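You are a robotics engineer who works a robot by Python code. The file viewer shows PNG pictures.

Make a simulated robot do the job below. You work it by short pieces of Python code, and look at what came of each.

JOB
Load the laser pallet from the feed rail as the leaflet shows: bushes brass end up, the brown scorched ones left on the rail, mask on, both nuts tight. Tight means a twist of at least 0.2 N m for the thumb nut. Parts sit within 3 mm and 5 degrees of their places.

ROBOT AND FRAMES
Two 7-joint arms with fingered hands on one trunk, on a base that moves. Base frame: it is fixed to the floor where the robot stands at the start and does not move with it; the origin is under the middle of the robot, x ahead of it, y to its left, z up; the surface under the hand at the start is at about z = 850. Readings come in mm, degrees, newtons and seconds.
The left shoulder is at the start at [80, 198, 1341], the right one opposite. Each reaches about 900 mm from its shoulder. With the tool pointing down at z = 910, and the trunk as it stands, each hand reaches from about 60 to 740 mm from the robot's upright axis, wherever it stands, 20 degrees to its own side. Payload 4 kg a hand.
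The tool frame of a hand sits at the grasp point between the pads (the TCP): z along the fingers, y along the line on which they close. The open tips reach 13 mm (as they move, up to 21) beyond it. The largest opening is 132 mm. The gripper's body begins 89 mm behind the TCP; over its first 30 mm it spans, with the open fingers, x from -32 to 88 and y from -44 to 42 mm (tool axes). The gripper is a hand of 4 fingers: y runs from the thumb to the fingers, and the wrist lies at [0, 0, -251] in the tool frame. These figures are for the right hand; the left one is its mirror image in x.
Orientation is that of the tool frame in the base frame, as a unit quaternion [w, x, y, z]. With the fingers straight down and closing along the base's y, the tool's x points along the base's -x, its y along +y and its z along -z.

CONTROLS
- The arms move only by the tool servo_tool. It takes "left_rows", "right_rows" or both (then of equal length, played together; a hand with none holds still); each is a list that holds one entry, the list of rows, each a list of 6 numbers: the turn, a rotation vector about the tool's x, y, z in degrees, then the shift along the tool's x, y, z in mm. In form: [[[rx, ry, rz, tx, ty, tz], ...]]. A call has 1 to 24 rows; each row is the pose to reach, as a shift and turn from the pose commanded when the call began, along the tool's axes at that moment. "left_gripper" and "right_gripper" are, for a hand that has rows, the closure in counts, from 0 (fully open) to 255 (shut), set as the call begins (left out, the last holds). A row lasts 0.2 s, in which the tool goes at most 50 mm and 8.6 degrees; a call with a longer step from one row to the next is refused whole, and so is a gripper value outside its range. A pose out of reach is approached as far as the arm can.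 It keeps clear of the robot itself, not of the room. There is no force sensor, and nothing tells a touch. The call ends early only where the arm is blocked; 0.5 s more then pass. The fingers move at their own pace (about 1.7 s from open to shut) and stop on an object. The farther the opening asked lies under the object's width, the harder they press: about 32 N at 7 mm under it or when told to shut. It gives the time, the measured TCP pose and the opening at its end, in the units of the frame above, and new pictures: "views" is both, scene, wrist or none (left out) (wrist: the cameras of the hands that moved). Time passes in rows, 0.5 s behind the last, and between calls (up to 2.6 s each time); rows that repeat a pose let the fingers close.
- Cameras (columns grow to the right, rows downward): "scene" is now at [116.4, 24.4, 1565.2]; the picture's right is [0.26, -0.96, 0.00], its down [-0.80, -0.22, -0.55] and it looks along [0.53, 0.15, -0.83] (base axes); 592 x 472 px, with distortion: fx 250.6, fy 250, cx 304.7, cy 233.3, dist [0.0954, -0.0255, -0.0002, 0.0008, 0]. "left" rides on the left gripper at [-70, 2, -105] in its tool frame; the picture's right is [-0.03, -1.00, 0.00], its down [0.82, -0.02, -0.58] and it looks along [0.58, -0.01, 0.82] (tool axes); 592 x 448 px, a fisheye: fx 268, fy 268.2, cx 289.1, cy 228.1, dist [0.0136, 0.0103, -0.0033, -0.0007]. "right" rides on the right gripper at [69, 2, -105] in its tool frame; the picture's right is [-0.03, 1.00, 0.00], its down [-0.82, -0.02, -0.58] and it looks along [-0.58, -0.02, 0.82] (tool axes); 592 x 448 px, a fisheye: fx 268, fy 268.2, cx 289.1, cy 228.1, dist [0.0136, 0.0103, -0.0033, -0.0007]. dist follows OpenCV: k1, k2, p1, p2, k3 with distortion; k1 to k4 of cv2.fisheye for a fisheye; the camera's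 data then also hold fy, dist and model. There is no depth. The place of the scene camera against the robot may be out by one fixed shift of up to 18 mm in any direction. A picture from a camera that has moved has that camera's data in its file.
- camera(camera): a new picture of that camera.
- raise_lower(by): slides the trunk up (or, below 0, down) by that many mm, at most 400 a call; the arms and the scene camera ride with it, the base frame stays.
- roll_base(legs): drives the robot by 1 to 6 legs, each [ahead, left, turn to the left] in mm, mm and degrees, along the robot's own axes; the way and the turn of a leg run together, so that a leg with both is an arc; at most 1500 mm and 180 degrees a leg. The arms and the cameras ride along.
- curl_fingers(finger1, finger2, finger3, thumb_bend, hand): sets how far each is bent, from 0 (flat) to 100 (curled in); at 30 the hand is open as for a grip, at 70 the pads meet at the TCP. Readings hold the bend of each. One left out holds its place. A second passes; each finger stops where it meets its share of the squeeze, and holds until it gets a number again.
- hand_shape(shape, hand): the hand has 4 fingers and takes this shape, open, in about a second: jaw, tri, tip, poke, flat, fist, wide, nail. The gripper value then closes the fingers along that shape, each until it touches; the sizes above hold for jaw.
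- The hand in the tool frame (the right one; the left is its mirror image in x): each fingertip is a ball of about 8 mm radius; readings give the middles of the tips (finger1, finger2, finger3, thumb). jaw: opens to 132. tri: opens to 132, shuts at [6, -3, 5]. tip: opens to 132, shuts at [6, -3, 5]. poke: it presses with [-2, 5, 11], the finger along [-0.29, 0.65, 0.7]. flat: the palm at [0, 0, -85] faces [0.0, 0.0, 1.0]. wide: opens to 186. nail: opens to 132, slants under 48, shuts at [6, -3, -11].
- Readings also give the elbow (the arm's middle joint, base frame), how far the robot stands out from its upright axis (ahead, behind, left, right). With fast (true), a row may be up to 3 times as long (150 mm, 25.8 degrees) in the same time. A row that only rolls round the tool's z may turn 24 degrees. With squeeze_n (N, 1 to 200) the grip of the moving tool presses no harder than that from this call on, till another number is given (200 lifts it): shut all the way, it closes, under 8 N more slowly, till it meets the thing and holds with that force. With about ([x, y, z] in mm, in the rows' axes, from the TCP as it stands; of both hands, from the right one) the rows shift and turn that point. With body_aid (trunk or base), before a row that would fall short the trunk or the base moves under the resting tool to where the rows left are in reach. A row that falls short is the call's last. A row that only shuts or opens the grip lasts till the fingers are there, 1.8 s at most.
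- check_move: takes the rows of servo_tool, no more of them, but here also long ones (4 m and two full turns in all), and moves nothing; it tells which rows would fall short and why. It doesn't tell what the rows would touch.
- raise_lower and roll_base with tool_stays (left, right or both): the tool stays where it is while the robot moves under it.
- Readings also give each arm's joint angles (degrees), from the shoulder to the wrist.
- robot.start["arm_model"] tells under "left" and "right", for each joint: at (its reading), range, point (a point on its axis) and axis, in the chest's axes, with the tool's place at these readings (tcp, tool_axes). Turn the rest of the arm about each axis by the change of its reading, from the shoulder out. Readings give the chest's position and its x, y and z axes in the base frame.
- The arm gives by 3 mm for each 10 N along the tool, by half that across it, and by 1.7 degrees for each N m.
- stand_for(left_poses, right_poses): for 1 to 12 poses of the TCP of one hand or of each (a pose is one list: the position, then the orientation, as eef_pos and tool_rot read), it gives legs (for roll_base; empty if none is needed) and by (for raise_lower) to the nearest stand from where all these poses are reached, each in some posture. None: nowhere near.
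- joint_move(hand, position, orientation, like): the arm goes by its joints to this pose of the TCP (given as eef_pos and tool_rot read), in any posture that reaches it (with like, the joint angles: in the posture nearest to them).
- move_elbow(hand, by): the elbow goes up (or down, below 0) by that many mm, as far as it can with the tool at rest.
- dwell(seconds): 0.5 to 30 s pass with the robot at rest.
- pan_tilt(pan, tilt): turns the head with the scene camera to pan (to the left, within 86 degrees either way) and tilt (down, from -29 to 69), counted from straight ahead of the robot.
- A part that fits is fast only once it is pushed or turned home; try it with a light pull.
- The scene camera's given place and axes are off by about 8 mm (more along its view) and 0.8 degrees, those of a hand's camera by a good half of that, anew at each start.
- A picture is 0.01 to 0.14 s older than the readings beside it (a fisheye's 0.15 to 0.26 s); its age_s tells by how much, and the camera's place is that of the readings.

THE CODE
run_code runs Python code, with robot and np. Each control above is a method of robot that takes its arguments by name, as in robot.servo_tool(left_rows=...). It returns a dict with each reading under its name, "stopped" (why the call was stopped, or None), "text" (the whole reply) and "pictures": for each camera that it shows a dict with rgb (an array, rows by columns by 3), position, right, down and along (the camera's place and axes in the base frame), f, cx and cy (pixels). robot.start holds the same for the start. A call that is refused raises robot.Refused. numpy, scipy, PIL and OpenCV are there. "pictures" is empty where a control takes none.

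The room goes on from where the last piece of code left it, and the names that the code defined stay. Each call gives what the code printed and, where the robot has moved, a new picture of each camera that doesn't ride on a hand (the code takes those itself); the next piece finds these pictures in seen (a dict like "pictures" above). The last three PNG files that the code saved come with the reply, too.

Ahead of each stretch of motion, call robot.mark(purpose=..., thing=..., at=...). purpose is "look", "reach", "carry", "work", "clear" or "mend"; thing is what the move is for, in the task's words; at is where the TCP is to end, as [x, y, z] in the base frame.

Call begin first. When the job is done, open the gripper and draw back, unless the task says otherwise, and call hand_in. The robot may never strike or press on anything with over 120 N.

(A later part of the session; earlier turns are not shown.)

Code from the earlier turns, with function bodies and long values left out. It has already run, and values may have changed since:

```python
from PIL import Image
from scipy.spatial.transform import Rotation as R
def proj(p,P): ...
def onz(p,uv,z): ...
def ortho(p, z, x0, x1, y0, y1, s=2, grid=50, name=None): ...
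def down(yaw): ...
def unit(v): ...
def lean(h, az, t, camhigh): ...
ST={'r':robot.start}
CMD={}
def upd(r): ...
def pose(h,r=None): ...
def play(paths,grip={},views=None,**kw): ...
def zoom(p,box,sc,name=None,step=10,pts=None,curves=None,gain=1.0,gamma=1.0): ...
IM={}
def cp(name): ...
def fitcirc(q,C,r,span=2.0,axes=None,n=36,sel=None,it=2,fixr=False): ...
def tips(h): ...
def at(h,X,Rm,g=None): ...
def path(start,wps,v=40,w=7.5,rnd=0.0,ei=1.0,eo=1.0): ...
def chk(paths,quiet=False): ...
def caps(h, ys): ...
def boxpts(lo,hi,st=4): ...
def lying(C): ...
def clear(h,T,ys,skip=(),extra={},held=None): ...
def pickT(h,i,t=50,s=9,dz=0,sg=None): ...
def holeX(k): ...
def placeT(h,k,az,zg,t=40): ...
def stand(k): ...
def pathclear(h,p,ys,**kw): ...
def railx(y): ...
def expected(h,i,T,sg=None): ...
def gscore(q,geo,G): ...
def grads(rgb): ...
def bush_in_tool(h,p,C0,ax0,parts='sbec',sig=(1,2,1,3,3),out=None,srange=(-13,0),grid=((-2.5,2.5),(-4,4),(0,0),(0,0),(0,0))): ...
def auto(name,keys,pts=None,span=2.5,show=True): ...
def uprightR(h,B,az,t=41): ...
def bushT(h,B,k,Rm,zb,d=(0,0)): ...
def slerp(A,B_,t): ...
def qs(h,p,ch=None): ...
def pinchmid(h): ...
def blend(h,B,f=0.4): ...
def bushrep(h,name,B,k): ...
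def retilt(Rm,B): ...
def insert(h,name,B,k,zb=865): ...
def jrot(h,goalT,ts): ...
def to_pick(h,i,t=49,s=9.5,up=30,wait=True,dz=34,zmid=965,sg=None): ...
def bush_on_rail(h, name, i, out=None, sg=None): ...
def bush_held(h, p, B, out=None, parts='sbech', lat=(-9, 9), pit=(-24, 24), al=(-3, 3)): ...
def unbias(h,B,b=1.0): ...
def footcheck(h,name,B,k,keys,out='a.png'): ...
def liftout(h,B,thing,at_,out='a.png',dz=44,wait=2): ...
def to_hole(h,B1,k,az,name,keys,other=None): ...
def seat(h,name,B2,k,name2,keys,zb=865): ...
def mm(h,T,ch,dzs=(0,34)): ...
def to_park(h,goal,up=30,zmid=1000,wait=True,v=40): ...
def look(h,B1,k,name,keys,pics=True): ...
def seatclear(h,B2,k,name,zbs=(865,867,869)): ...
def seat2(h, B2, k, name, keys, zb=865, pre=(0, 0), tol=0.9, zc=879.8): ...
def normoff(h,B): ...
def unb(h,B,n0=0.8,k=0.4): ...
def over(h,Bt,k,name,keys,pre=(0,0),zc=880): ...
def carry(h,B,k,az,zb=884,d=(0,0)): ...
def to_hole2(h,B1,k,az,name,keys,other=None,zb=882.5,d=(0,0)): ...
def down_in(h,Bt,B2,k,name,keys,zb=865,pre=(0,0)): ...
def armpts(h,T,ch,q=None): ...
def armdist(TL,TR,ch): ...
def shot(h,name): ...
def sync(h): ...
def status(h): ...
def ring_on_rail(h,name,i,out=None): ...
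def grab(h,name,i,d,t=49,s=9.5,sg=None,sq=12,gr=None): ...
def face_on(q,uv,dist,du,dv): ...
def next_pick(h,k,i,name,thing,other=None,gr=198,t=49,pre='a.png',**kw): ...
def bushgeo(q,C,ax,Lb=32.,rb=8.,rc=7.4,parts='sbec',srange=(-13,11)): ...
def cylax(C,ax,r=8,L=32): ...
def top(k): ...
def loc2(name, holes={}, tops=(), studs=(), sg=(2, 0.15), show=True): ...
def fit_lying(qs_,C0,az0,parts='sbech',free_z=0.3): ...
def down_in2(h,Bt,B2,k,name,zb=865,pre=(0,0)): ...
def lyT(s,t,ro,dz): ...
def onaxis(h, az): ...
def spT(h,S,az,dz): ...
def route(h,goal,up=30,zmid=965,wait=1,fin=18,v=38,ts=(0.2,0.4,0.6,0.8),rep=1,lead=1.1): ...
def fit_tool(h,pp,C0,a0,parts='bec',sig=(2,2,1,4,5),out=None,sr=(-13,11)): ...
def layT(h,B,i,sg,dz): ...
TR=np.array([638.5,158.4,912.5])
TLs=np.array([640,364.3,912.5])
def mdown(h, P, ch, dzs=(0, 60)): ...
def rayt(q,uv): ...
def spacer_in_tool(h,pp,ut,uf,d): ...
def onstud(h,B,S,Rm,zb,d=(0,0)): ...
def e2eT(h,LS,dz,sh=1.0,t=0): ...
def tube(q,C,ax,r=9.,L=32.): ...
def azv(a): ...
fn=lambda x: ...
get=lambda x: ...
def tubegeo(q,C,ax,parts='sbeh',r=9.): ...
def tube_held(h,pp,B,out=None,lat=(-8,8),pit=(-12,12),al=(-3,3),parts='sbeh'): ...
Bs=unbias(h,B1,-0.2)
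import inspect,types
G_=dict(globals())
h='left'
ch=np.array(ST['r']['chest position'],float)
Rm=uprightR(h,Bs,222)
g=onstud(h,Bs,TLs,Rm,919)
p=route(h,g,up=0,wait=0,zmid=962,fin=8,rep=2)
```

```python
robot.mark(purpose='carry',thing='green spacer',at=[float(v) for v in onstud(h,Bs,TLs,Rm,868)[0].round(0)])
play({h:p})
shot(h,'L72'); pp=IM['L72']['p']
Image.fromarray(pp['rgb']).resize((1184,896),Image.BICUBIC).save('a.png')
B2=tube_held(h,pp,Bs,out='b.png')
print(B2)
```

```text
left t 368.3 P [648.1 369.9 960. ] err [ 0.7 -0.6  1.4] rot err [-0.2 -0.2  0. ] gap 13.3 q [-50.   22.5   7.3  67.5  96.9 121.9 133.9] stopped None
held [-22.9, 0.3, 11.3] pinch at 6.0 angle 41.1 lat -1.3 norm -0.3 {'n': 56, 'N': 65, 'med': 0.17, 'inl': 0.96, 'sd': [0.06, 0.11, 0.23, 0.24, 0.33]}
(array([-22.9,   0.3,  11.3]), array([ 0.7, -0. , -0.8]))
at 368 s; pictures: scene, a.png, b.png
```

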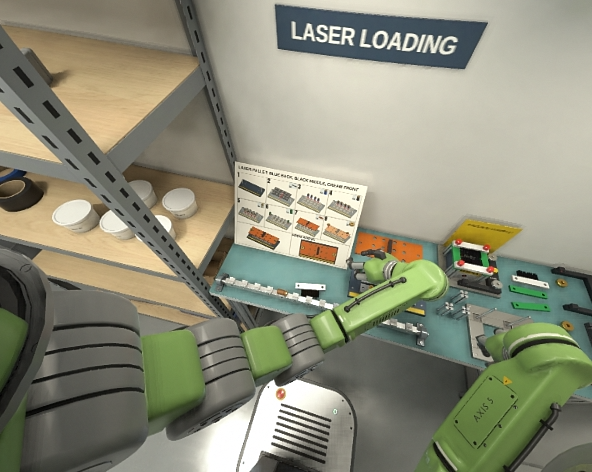

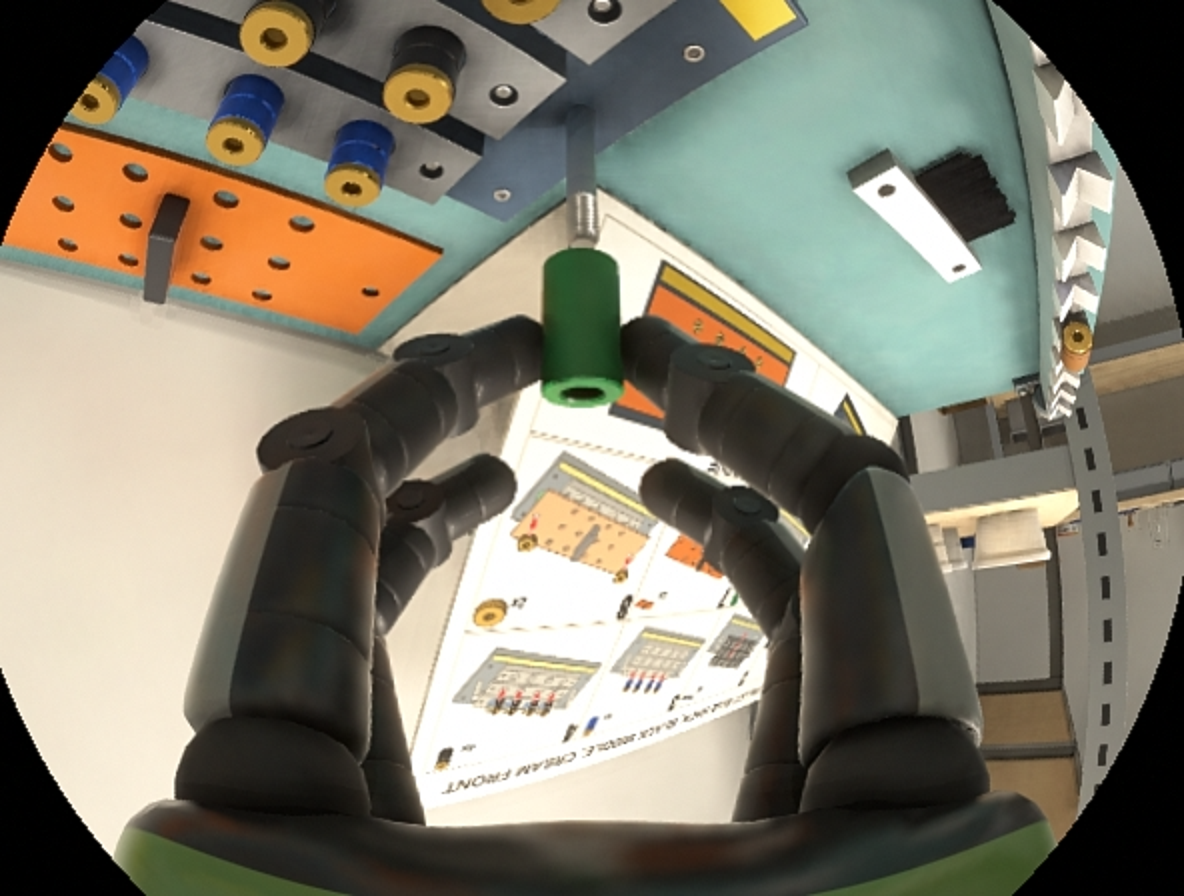

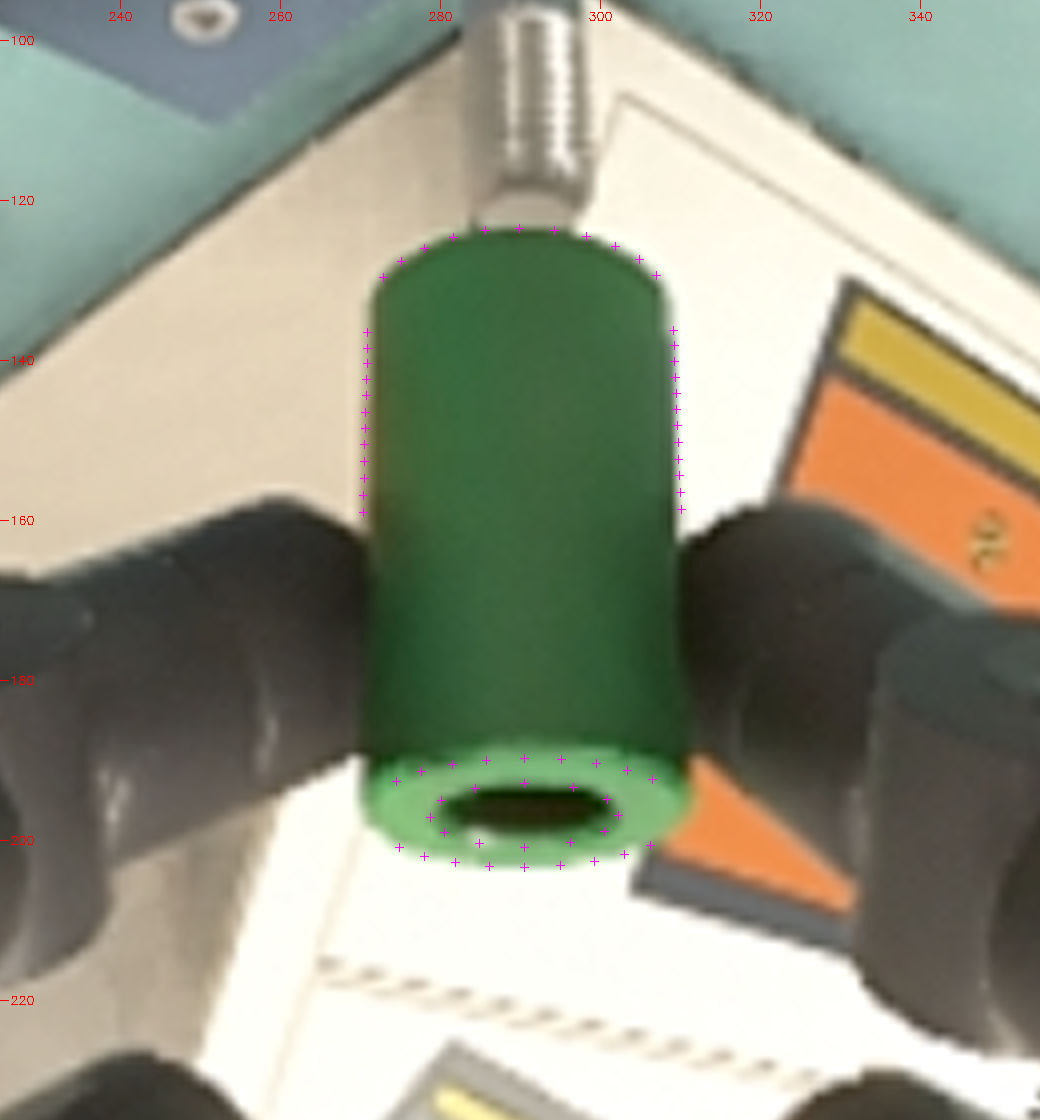

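```python
Tt=loc2('L72',tops=('X4','Y4','X3','Y3','X2'))
print(Tt[0], pose(h)[0])
q=cp('L72')
C=Tt[0]+Tt[1]@B2[0]; a=Tt[1]@B2[1]
a=a if a[2]>0 else -a
print('foot',(C-16*a).round(2).tolist(),'top',(C+16*a).round(2).tolist(),a.round(3).tolist())
pts=[]
for z in (862.8,875,890,898.5,905,911.5):
    S=np.array([TLs[0],TLs[1],z]); v=unit(np.cross(S-q['position'],[0,0,1.])); r=3.5 if z>898 else 3.5
    pts+= [S+r*v,S-r*v]
pts+=[TLs+3*np.array([np.cos(t),np.sin(t),0]) for t in np.linspace(0,6.28,12,endpoint=False)]
pts+=[np.array([TLs[0],TLs[1],862.8])+3.5*np.array([np.cos(t),np.sin(t),0]) for t in np.linspace(0,6.28,12,endpoint=False)]
zoom(q,(250,40,330,140),10,'a.png',step=10,pts=proj(q,np.array(pts)),gamma=0.8)
```

```text
[('tX4', [1.1, -0.6], 0.23), ('tY4', [-0.7, -0.1], 0.2), ('tX3', [0.3, -0.0], 0.19), ('tY3', [0.2, 0.4], 0.16), ('tX2', [-0.2, -0.1], 0.26)]
loc L72 [0.18, -1.15, -0.96, 0.01, 0.03, 0.03] rms 0.99
[648.2 369.1 959.3] [648.1 369.9 960. ]
foot [640.34, 362.74, 919.86] top [640.73, 362.68, 951.85] [0.012, -0.002, 1.0]
at 368 s; pictures: a.png
```

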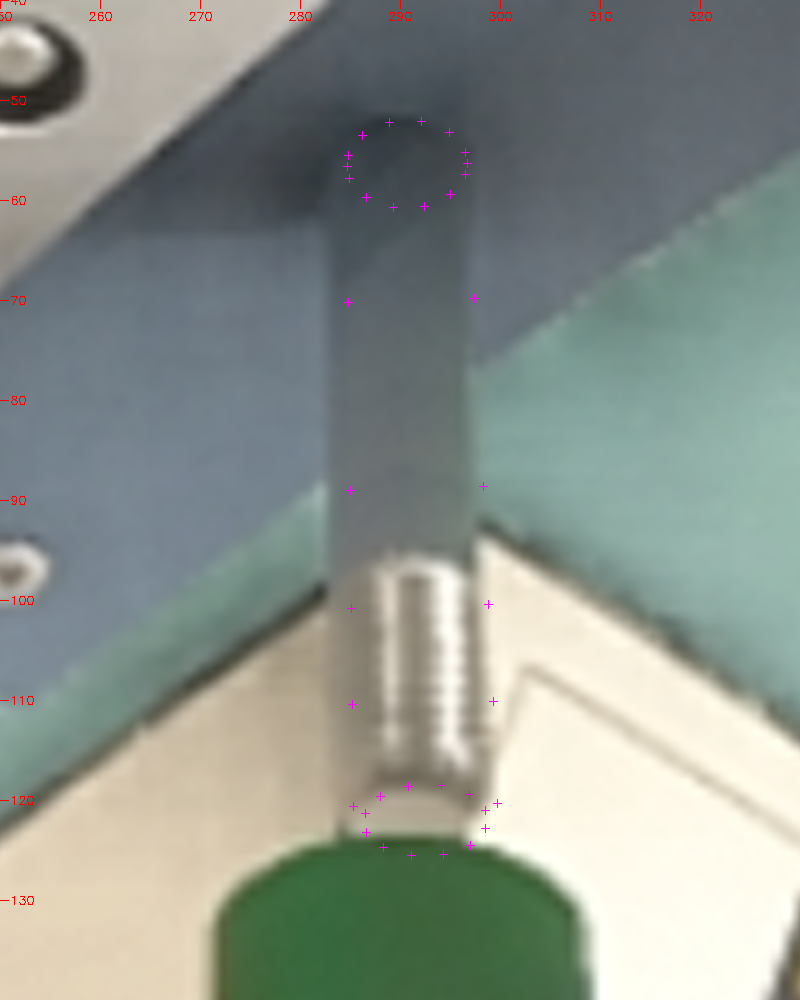

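```python
TLm=np.array([640.5,363.7,912.5])
def footof(Tt,B):
    C=Tt[0]+Tt[1]@B[0]; a=Tt[1]@B[1]; a=a if a[2]>0 else -a
    return C-16*a,a
def shiftT(T,d=(0,0,0),Rd=np.eye(3),piv=None):
    piv=T[0] if piv is None else piv
    return (piv+Rd@(T[0]-piv)+np.array(d,float),Rd@T[1])
def rot_to_z(a,f=1.0):
    ax=np.cross(a,[0,0,1.]); s=np.linalg.norm(ax)
    return R.from_rotvec(ax/max(s,1e-9)*np.arcsin(s)*f).as_matrix()
F,a=footof(Tt,B2)
g=shiftT(CMD[h],(TLm[0]-F[0],TLm[1]-F[1],914.5-F[2]),rot_to_z(a),F+(CMD[h][0]-Tt[0]))
print(g[0]-CMD[h][0])
play({h:[g,g,g]})
shot(h,'L73')
Tt=loc2('L73',tops=('X4','Y4','X3','Y3','X2')); B3=tube_held(h,IM['L73']['p'],B2)
F,a=footof(Tt,B3); print(F.round(2).tolist(),a.round(3).tolist())
def studpts(q,S0,r=3.8):
    pts=[]
    for z in (862.8,875,890,898.5,905,911.5):
        S=np.array([S0[0],S0[1],z]); v=unit(np.cross(S-q['position'],[0,0,1.]))
        pts+= [S+r*v,S-r*v]
    pts+=[S0+3*np.array([np.cos(t),np.sin(t),0]) for t in np.linspace(0,6.28,12,endpoint=False)]
    pts+=[np.array([S0[0],S0[1],862.8])+r*np.array([np.cos(t),np.sin(t),0]) for t in np.linspace(0,6.28,12,endpoint=False)]
    return proj(q,np.array(pts))
q=cp('L73'); zoom(q,(250,40,330,150),9,'a.png',step=10,pts=studpts(q,TLm),gamma=0.8)
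```

```text
[-0.3  1.  -5.3]
left t 369.0 P [648.  372.9 954.4] err [1.  1.4 1.1] rot err [-0.2 -0.1 -0. ] gap 13.3 q [-50.   21.9   6.8  67.9  97.6 120.3 135.6] stopped None
[('tX4', [1.0, -0.3], 0.13), ('tY4', [-0.5, 0.1], 0.16), ('tX3', [0.1, 0.1], 0.21), ('tY3', [0.2, 0.8], 0.14), ('tX2', [-0.3, 1.0], 0.35)]
loc L73 [0.89, -2.18, -0.42, -0.01, 0.02, 0.04] rms 0.97
held [-23.0, 0.2, 11.2] pinch at 6.1 angle 38.8 lat -2.0 norm -0.8 {'n': 56, 'N': 65, 'med': 0.25, 'inl': 0.86, 'sd': [0.07, 0.13, 0.25, 0.3, 0.33]}
[640.72, 364.47, 914.14] [-0.036, -0.016, 0.999]
at 369 s; pictures: scene, a.png
```

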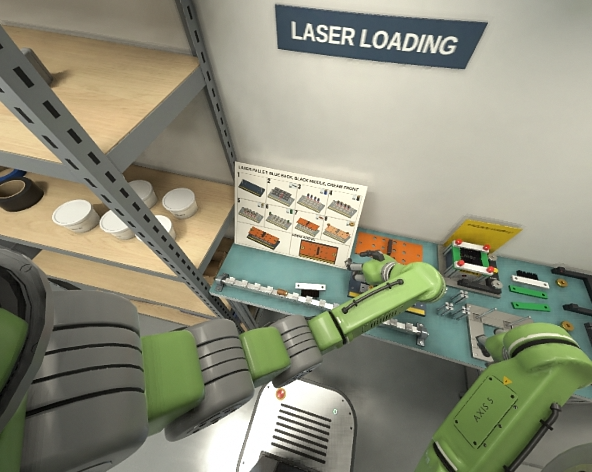

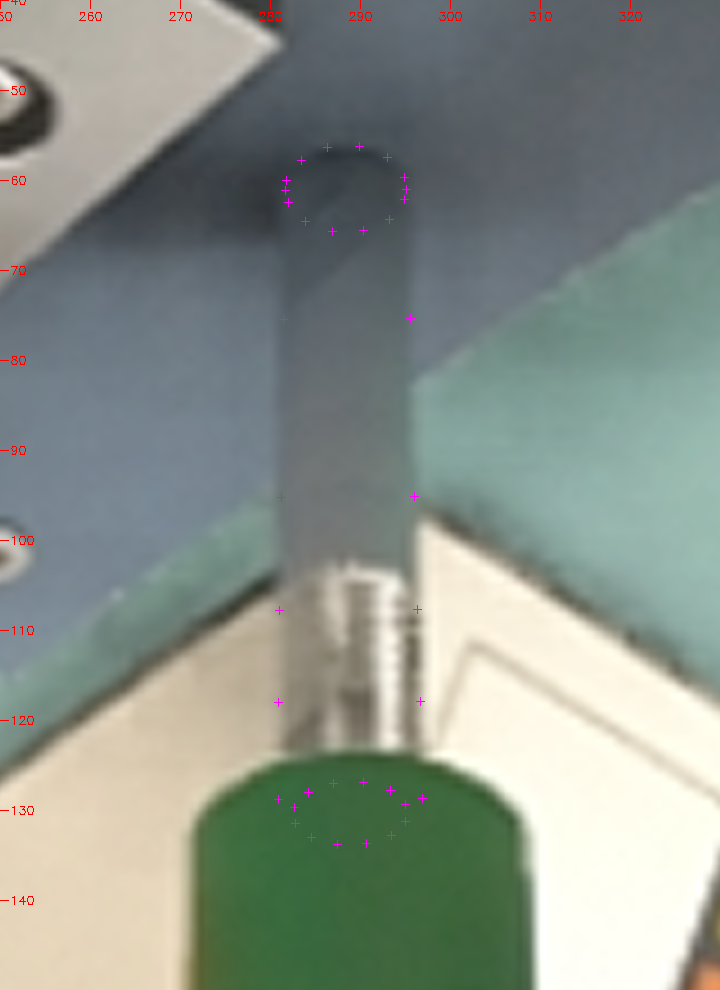

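```python
T0=CMD[h]
d=np.array([-0.2,-0.6,0])
p=[shiftT(T0,d+[0,0,-z]) for z in (2.5,6,10,15,15)]
play({h:p})
shot(h,'L74')
Tt=loc2('L74',tops=('X4','Y4','X3','Y3','X2')); B4=tube_held(h,IM['L74']['p'],B2)
F,a=footof(Tt,B4); print(F.round(2).tolist(),a.round(3).tolist())
q=cp('L74'); zoom(q,(230,40,350,220),5,'a.png',step=10,pts=studpts(q,TLm),gamma=0.8)
gT=shiftT(CMD[h],(0,0,866-F[2]))
try:
    print(clear(h,gT,(14,24,23,14),skip=('tL',)), clear(h,gT,(24,24,23,23),skip=('tL',)))
except Exception as e: print(e)
```

```text
left t 370.2 P [647.7 371.1 936.8] err [ 0.9  0.2 -1.5] rot err [-0.2  0.  -0. ] gap 13.3 q [-50.2  23.    4.9  65.6  99.7 117.1 139.6] stopped None
[('tX4', [0.9, -0.5], 0.13), ('tY4', [-0.7, -0.1], 0.18), ('tX3', [0.0, -0.1], 0.19), ('tY3', [0.1, 0.3], 0.25), ('tX2', [-1.0, 0.1], 0.24)]
loc L74 [0.33, -1.0, 0.51, -0.05, 0.02, 0.03] rms 0.81
held [-22.5, 0.4, 11.8] pinch at 6.2 angle 38.4 lat -1.8 norm 0.0 {'n': 61, 'N': 65, 'med': 0.17, 'inl': 1.0, 'sd': [0.05, 0.11, 0.2, 0.19, 0.24]}
[641.33, 364.53, 898.1] [-0.038, -0.023, 0.999]
(5.3, 'Y4', 'f11') (5.1, 'stripY', 'f12')
at 370 s; pictures: scene, a.png
```

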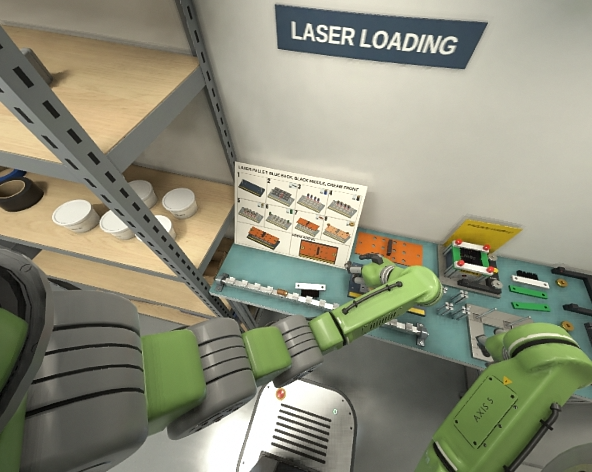

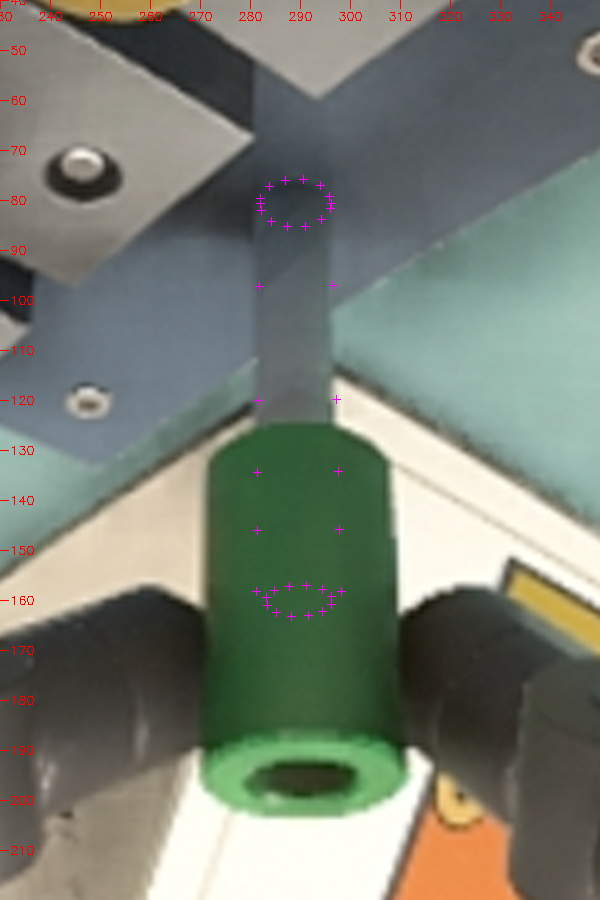

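```python
T0=CMD[h]
Cc=F+16*a+(CMD[h][0]-Tt[0])
Rd=rot_to_z(a,0.6)
dz=865.0-F[2]
p=[shiftT(T0,np.array([-0.3,-0.4,0])*min(1,f*3)+[0,0,dz*f],R.from_rotvec(R.from_matrix(Rd).as_rotvec()*min(1,f*3)).as_matrix(),Cc) for f in (0.12,0.33,0.58,0.8,0.94,1,1)]
play({h:p})
shot(h,'L75'); pp=IM['L75']['p']
B5=tube_held(h,pp,B4)
F5,a5=footof(pose(h),B5); print(F5.round(2).tolist(),a5.round(3).tolist())
Image.fromarray(pp['rgb']).resize((1184,896),Image.BICUBIC).save('a.png')
print({k:v for k,v in ST['r'].items() if k not in ('pictures','text')})
```

```text
left t 371.8 P [648.6 370.7 904.1] err [ 1.5 -0.1 -0.8] rot err [ 0.  -0.4  0.1] gap 13.3 q [-49.6  25.6   1.4  60.8 104.7 110.5 146.3] stopped None
held [-21.7, 0.2, 12.4] pinch at 6.2 angle 37.0 lat -0.8 norm 0.8 {'n': 56, 'N': 65, 'med': 0.22, 'inl': 0.82, 'sd': [0.08, 0.15, 0.3, 0.28, 0.31]}
[642.24, 365.85, 864.66] [-0.028, -0.043, 0.999]
{'stopped': None, 'time_s': 371.8, 'left_eef_pos': [648.6, 370.7, 904.1], 'left_tool_rot': [-0.134, 0.879, 0.333, 0.313], 'left_finger_gap': 13.3, 'left_shape': 'fingers', 'left_bend': [66.0, 60.0, 61.0, 68.0], 'left_fingertips': [[-17.7, 13.5, 7.2], [17.6, 24.3, 5.4], [17.8, -22.6, 5.4], [-19.6, -14.0, 6.7]], 'left_joint angles': [-49.6, 25.6, 1.4, 60.8, 104.7, 110.5, 146.3], 'left_elbow': [335.7, 494.0, 1148.9], 'right_eef_pos': [456.4, 42.4, 1007.3], 'right_tool_rot': [0.102, 0.849, -0.488, 0.176], 'right_finger_gap': 25.2, 'right_shape': 'jaw', 'right_bend': [62.0, 62.0, 63.0, 62.0], 'right_fingertips': [[18.3, 20.4, 4.3], [-18.1, 20.4, 5.5], [-18.4, -19.4, 4.9], [18.6, -21.5, 5.2]], 'right_joint angles': [29.0, -36.2, 33.7, 120.5, 127.1, 120.3, -104.2], 'right_elbow': [150.6, 268.9, 1127.5], "left joints allow a turn about the tool's z of": [330.0, -20.0], 'trunk travel left (down, up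)': [-838.0, 2.0], 'robot x, y, heading': [138.4, 437.7, -0.2], 'stands out': [557.0, 275.0, 292.0, 433.0], 'chest position': [140.0, 433.3, 1431.6], 'chest axes': [[1.0, -0.0073, -0.0015], [0.0073, 1.0, 0.0009], [0.0015, -0.0009, 1.0]], 'head pan, tilt': [15.3, 56.5]}
at 372 s; pictures: scene, a.png
```

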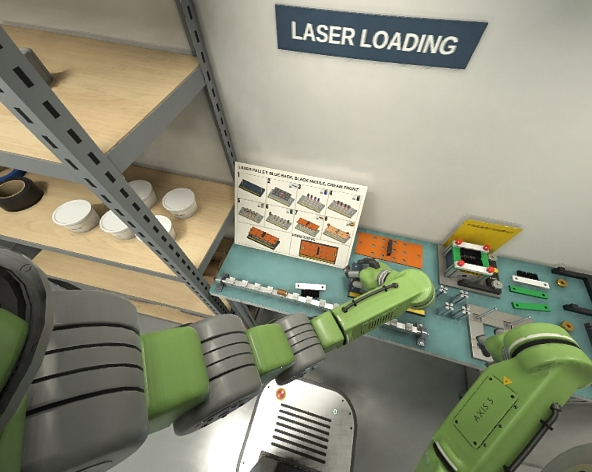

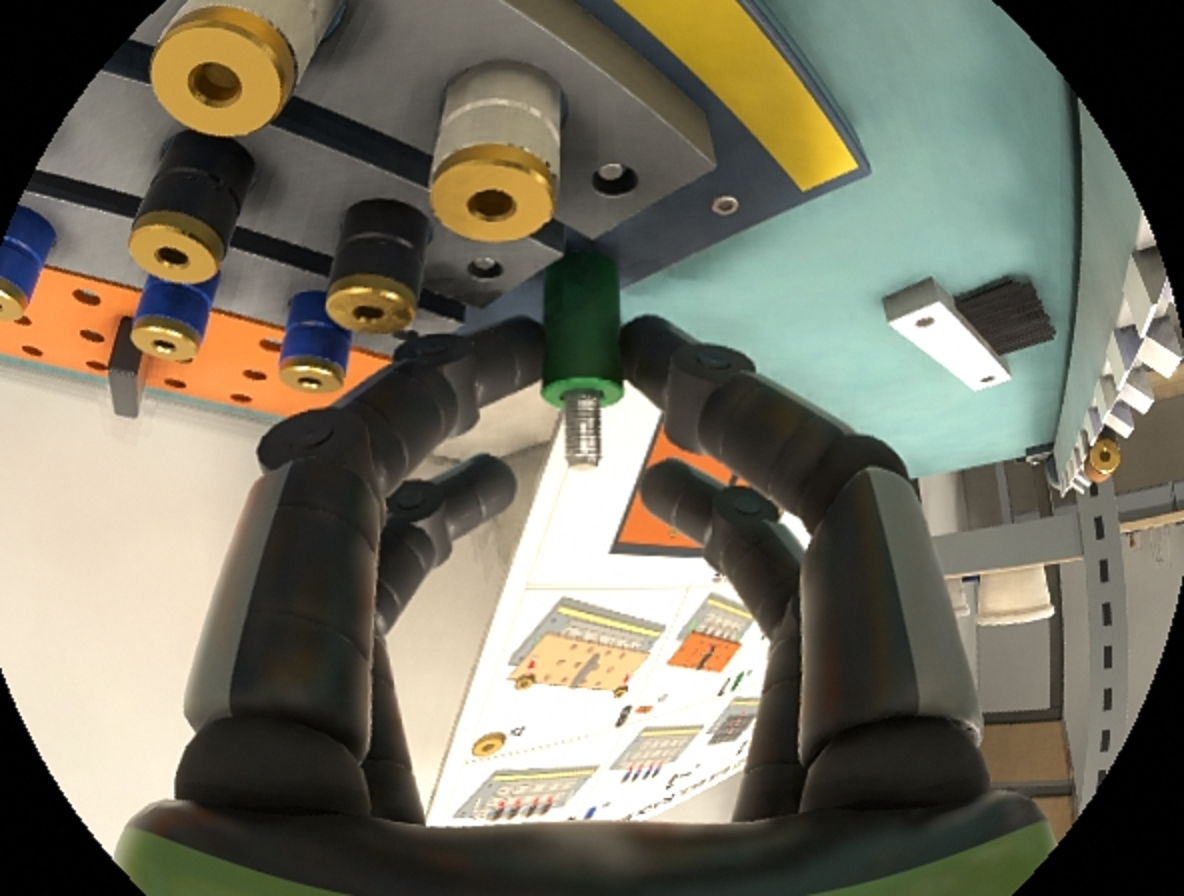

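```python
T0=CMD[h]
W=(np.array([615.,385,1000]),down(180))
print(mm(h,W,ch,(0,)))
Rh=slerp(T0[1],W[1],0.45)
wp=[(T0[0]+[0,0,22],T0[1]),(T0[0]+[-3,0,48],T0[1]),(np.array([632.,376,982]),Rh),W]
p=[T0,T0]+path(T0,wp,v=36,w=8.0,rnd=0.8)
for T in p: print(T[0].round(0), clear(h,T,(23,23,23,23)))
chk({h:p}); qs(h,p)
```

```text
30
[647. 371. 905.] (4.0, 'stripY', 'f12')
[647. 371. 905.] (4.0, 'stripY', 'f12')
[647. 371. 922.] (10.4, 'tL', 'f12')
[644. 371. 949.] (17.8, 'tL', 'f12')
[640. 373. 963.] (28.9, 'tL', 'f12')
[636. 374. 971.] (37.7, 'tL', 'f12')
[633. 376. 979.] (47.2, 'tL', 'f12')
[629. 378. 985.] (67.0, 'leaflet', 'f22')
[625. 380. 990.] (73.1, 'leaflet', 'f22')
[621. 382. 994.] (79.0, 'leaflet', 'f32')
[616. 384. 999.] (81.8, 'leaflet', 'f32')
[ 615.  385. 1000.] (82.8, 'leaflet', 'f32')
12 rows: every row is in reach
margins [23, 23, 26, 35, 43, 46, 43, 40, 38, 35, 31, 30] q5 [106, 103, 116, 127] q7 [148, 136, 111, 84]
at 372 s; pictures: scene
```

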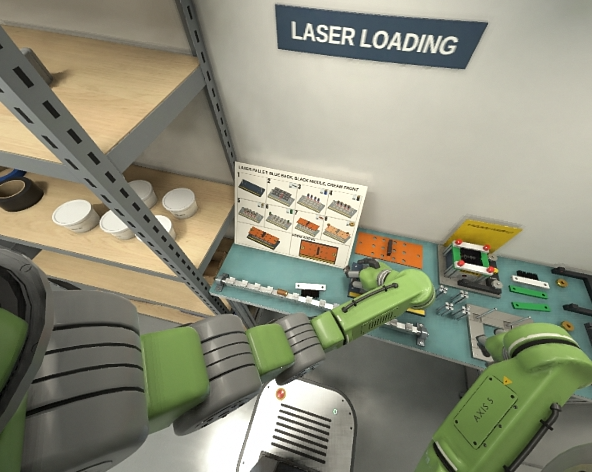

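```python
robot.mark(purpose='clear',thing='green spacer',at=[615,385,1000])
play({h:p+[W,W]},grip={h:198})
shot(h,'L76'); pp=IM['L76']['p']
Image.fromarray(pp['rgb']).resize((1184,896),Image.BICUBIC).save('a.png')
print(ST['r']['stands out'],ST['r']['chest position'])
```

```text
left t 375.6 P [ 615.2  383.6 1000.4] err [ 0.2 -1.4  0.4] rot err [-0.1 -0.1 -0.1] gap 28.4 q [-31.5  11.3  29.6  72.4 119.1 148.9  60.9] stopped None
[535.0, 275.0, 290.0, 433.0] [139.7, 433.4, 1431.6]
at 376 s; pictures: scene, a.png
```

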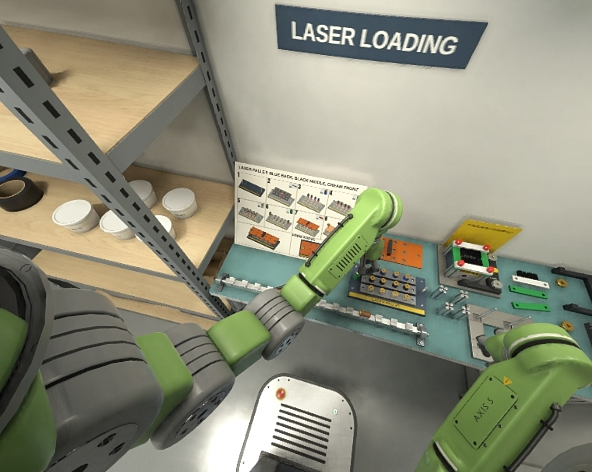

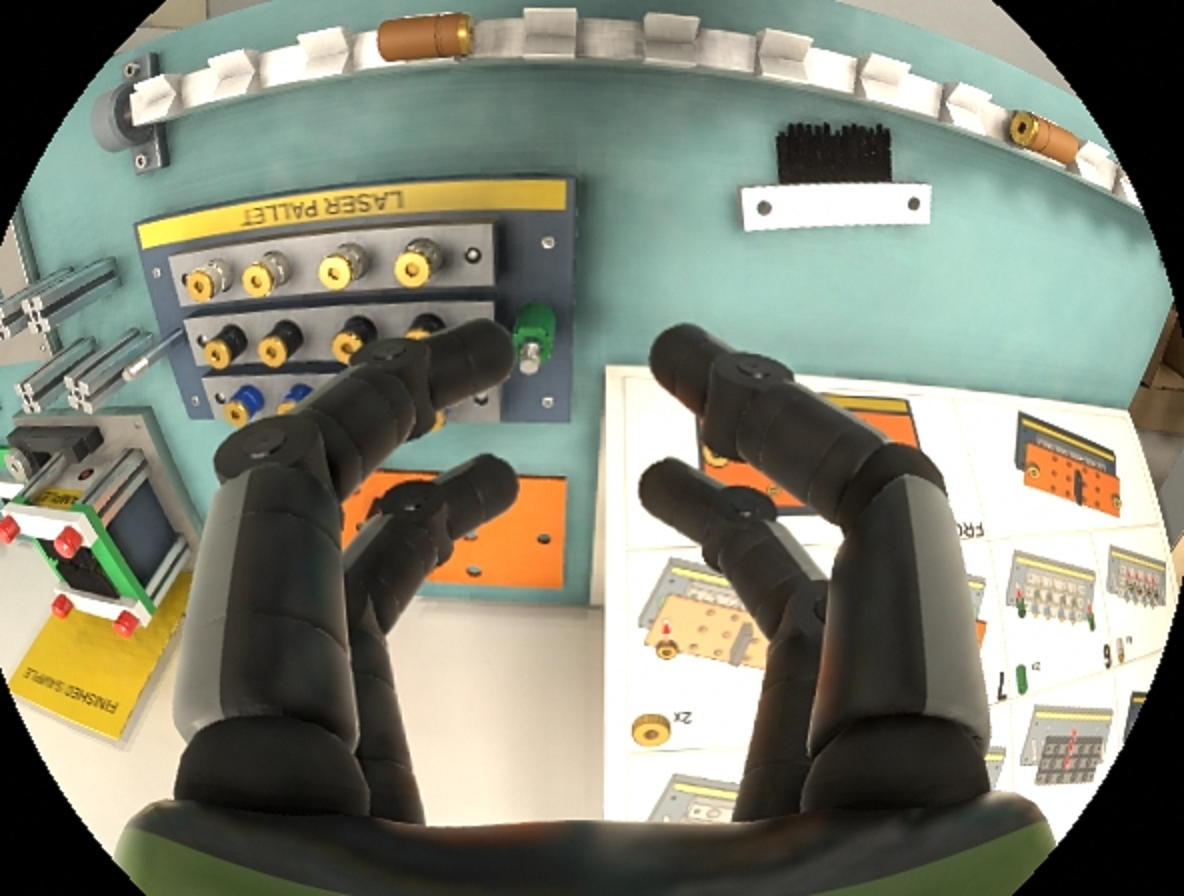

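```python
sp=seen['scene']
for z in (200,250,300,350):
    print(z,[onz(sp,uv,z).round(0).tolist() for uv in [(275,377),(345,392),(357,405),(256,400)]])
zoom(sp,(200,280,592,472),3,'a.png',step=40,gamma=0.6)
for bx,by,cz in [(180,110,1380),(180,110,1350),(180,140,1350),(170,130,1350),(180,110,1320),(200,130,1350)]:
    c_=np.array([bx+2,by-3,cz],float)
    print((bx,by,cz),'R nutB',mdown('right',[797,-268,860],c_),'R nutA',mdown('right',[650,-245,860],c_),'R tR',mdown('right',[638.5,158.4,905],c_),'R tL',mdown('right',[640.5,363.7,905],c_),'L mask',mdown('left',[785,258,875],c_),'L tL',mdown('left',[640.5,363.7,905],c_),'Lwait',mm('left',W,c_,(0,)))
```

```text
200 [[[320.0, 627.0, 200.0]], [[350.0, 283.0, 200.0]], [[316.0, 222.0, 200.0]], [[212.0, 684.0, 200.0]]]
250 [[[318.0, 621.0, 250.0]], [[347.0, 289.0, 250.0]], [[314.0, 230.0, 250.0]], [[213.0, 676.0, 250.0]]]
300 [[[316.0, 615.0, 300.0]], [[344.0, 295.0, 300.0]], [[312.0, 238.0, 300.0]], [[215.0, 668.0, 300.0]]]
350 [[[313.0, 610.0, 350.0]], [[340.0, 301.0, 350.0]], [[310.0, 246.0, 350.0]], [[216.0, 661.0, 350.0]]]
(180, 110, 1380) R nutB 16 R nutA 30 R tR 28 R tL 15 L mask 24 L tL 19 Lwait 9
(180, 110, 1350) R nutB 20 R nutA 25 R tR 23 R tL 22 L mask 27 L tL 13 Lwait 3
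(180, 140, 1350) R nutB 18 R nutA 28 R tR 18 R tL 24 L mask 27 L tL 13 Lwait 2
(170, 130, 1350) R nutB 18 R nutA 29 R tR 22 R tL 22 L mask 27 L tL 15 Lwait 4
(180, 110, 1320) R nutB 24 R nutA 19 R tR 17 R tL 24 L mask 29 L tL 8 Lwait -1
(200, 130, 1350) R nutB 22 R nutA 23 R tR 17 R tL 27 L mask 30 L tL 10 Lwait 0
at 376 s; pictures: a.png
```

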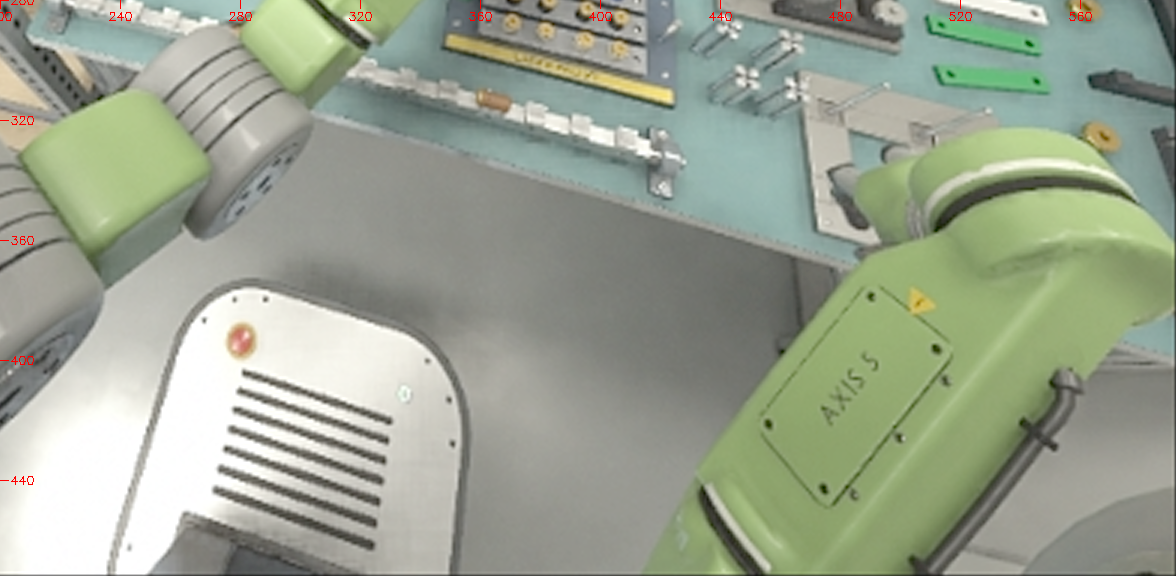

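```python
robot.mark(purpose='reach',thing='second green spacer',at=[499,-275,1007])
r=robot.roll_base(legs=[[40,-318,0]],tool_stays='left'); upd(r)
print(r['stopped'],r['robot x, y, heading'],r['chest position'],r['left_eef_pos'],r['right_eef_pos'],r['left_joint angles'])
r=robot.pan_tilt(pan=-12,tilt=56); upd(r)
print(r['robot x, y, heading'],r['chest position'],r['left_eef_pos'],r['right_eef_pos'])
S_a=r['pictures']['scene']
sync('left'); sync('right')
shot('right','R80'); pp=IM['R80']['p']
Image.fromarray(pp['rgb']).resize((1184,896),Image.BICUBIC).save('a.png')
Image.fromarray(S_a['rgb']).resize((1184,944),Image.BICUBIC).save('b.png')
```

```text
None [177.0, 110.1, -0.5] [177.0, 112.3, 1432.1] [618.1, 377.4, 999.5] [491.2, -281.6, 1006.9] [11.9, -18.0, 52.6, 80.6, 115.0, 154.0, 13.4]
[177.0, 110.3, -0.5] [176.8, 111.7, 1432.0] [618.3, 377.9, 999.4] [491.3, -281.1, 1007.0]
at 384 s; pictures: scene, a.png, b.png
```

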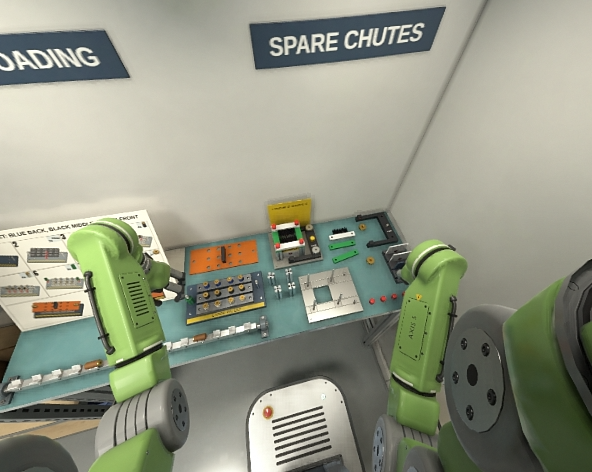

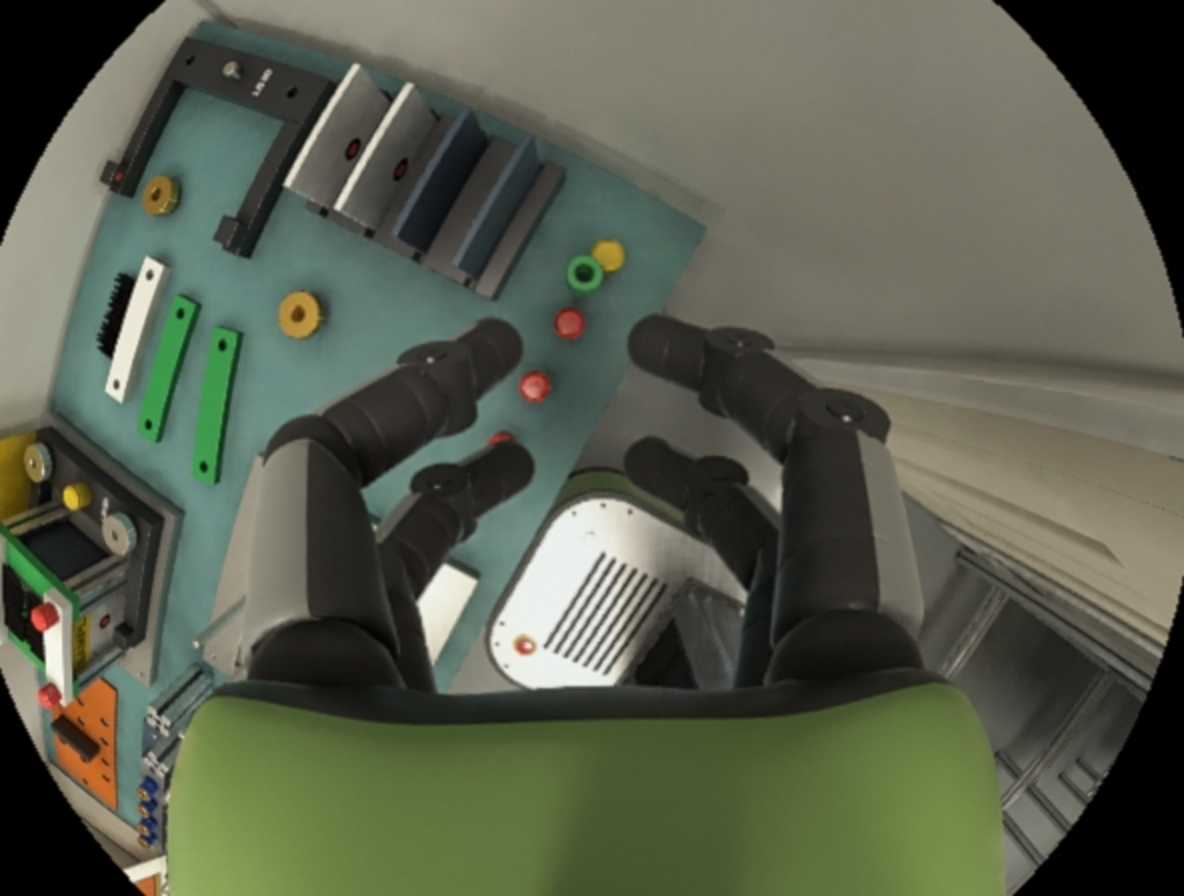

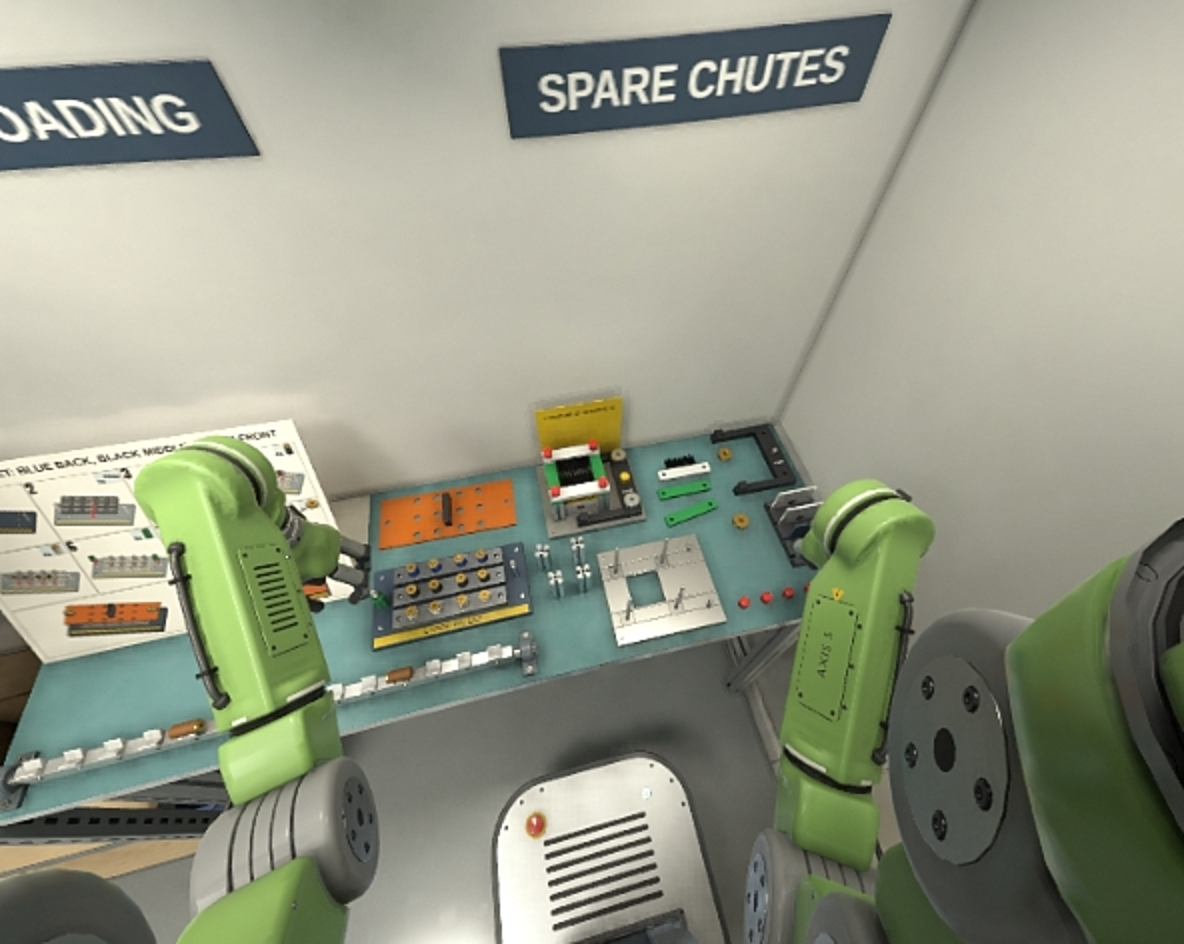

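```python
q=cp('R80'); print(q['position'], pose('right')[0])
zoom(q,(250,100,340,190),11,'a.png',step=10,gamma=0.8)
ortho(q,849,470,860,-410,-130,s=3,grid=20,name='b.png')
print(onz(q,(292.3,136.6),880.7), onz(q,(284.7,162),861), onz(q,(304,127.5),861), onz(q,(149,157),860), onz(q,(79,97.5),860))
print(fitcirc(q,onz(q,(292.3,136.6),880.7)[0],9.0,span=2.0), fitcirc(q,onz(q,(292.3,136.6),880.7)[0],4.7,span=1.5))
```

```text
[ 501.5 -297.6 1142.4] [ 491.3 -281.1 1007. ]
[[ 513.6 -331.2  880.7]] [[ 508.7 -306.4  861. ]] [[ 508.5 -348.1  861. ]] [[ 650.3 -243.7  860. ]] [[ 793.9 -269.5  860. ]]
(array([ 514. , -331.7,  880.7]), 8.59874010949961, 0.21789077920699718) (array([ 514.2, -331.3,  880.7]), 4.651477071557612, 0.0804476032154909)
at 384 s; pictures: a.png, b.png
```

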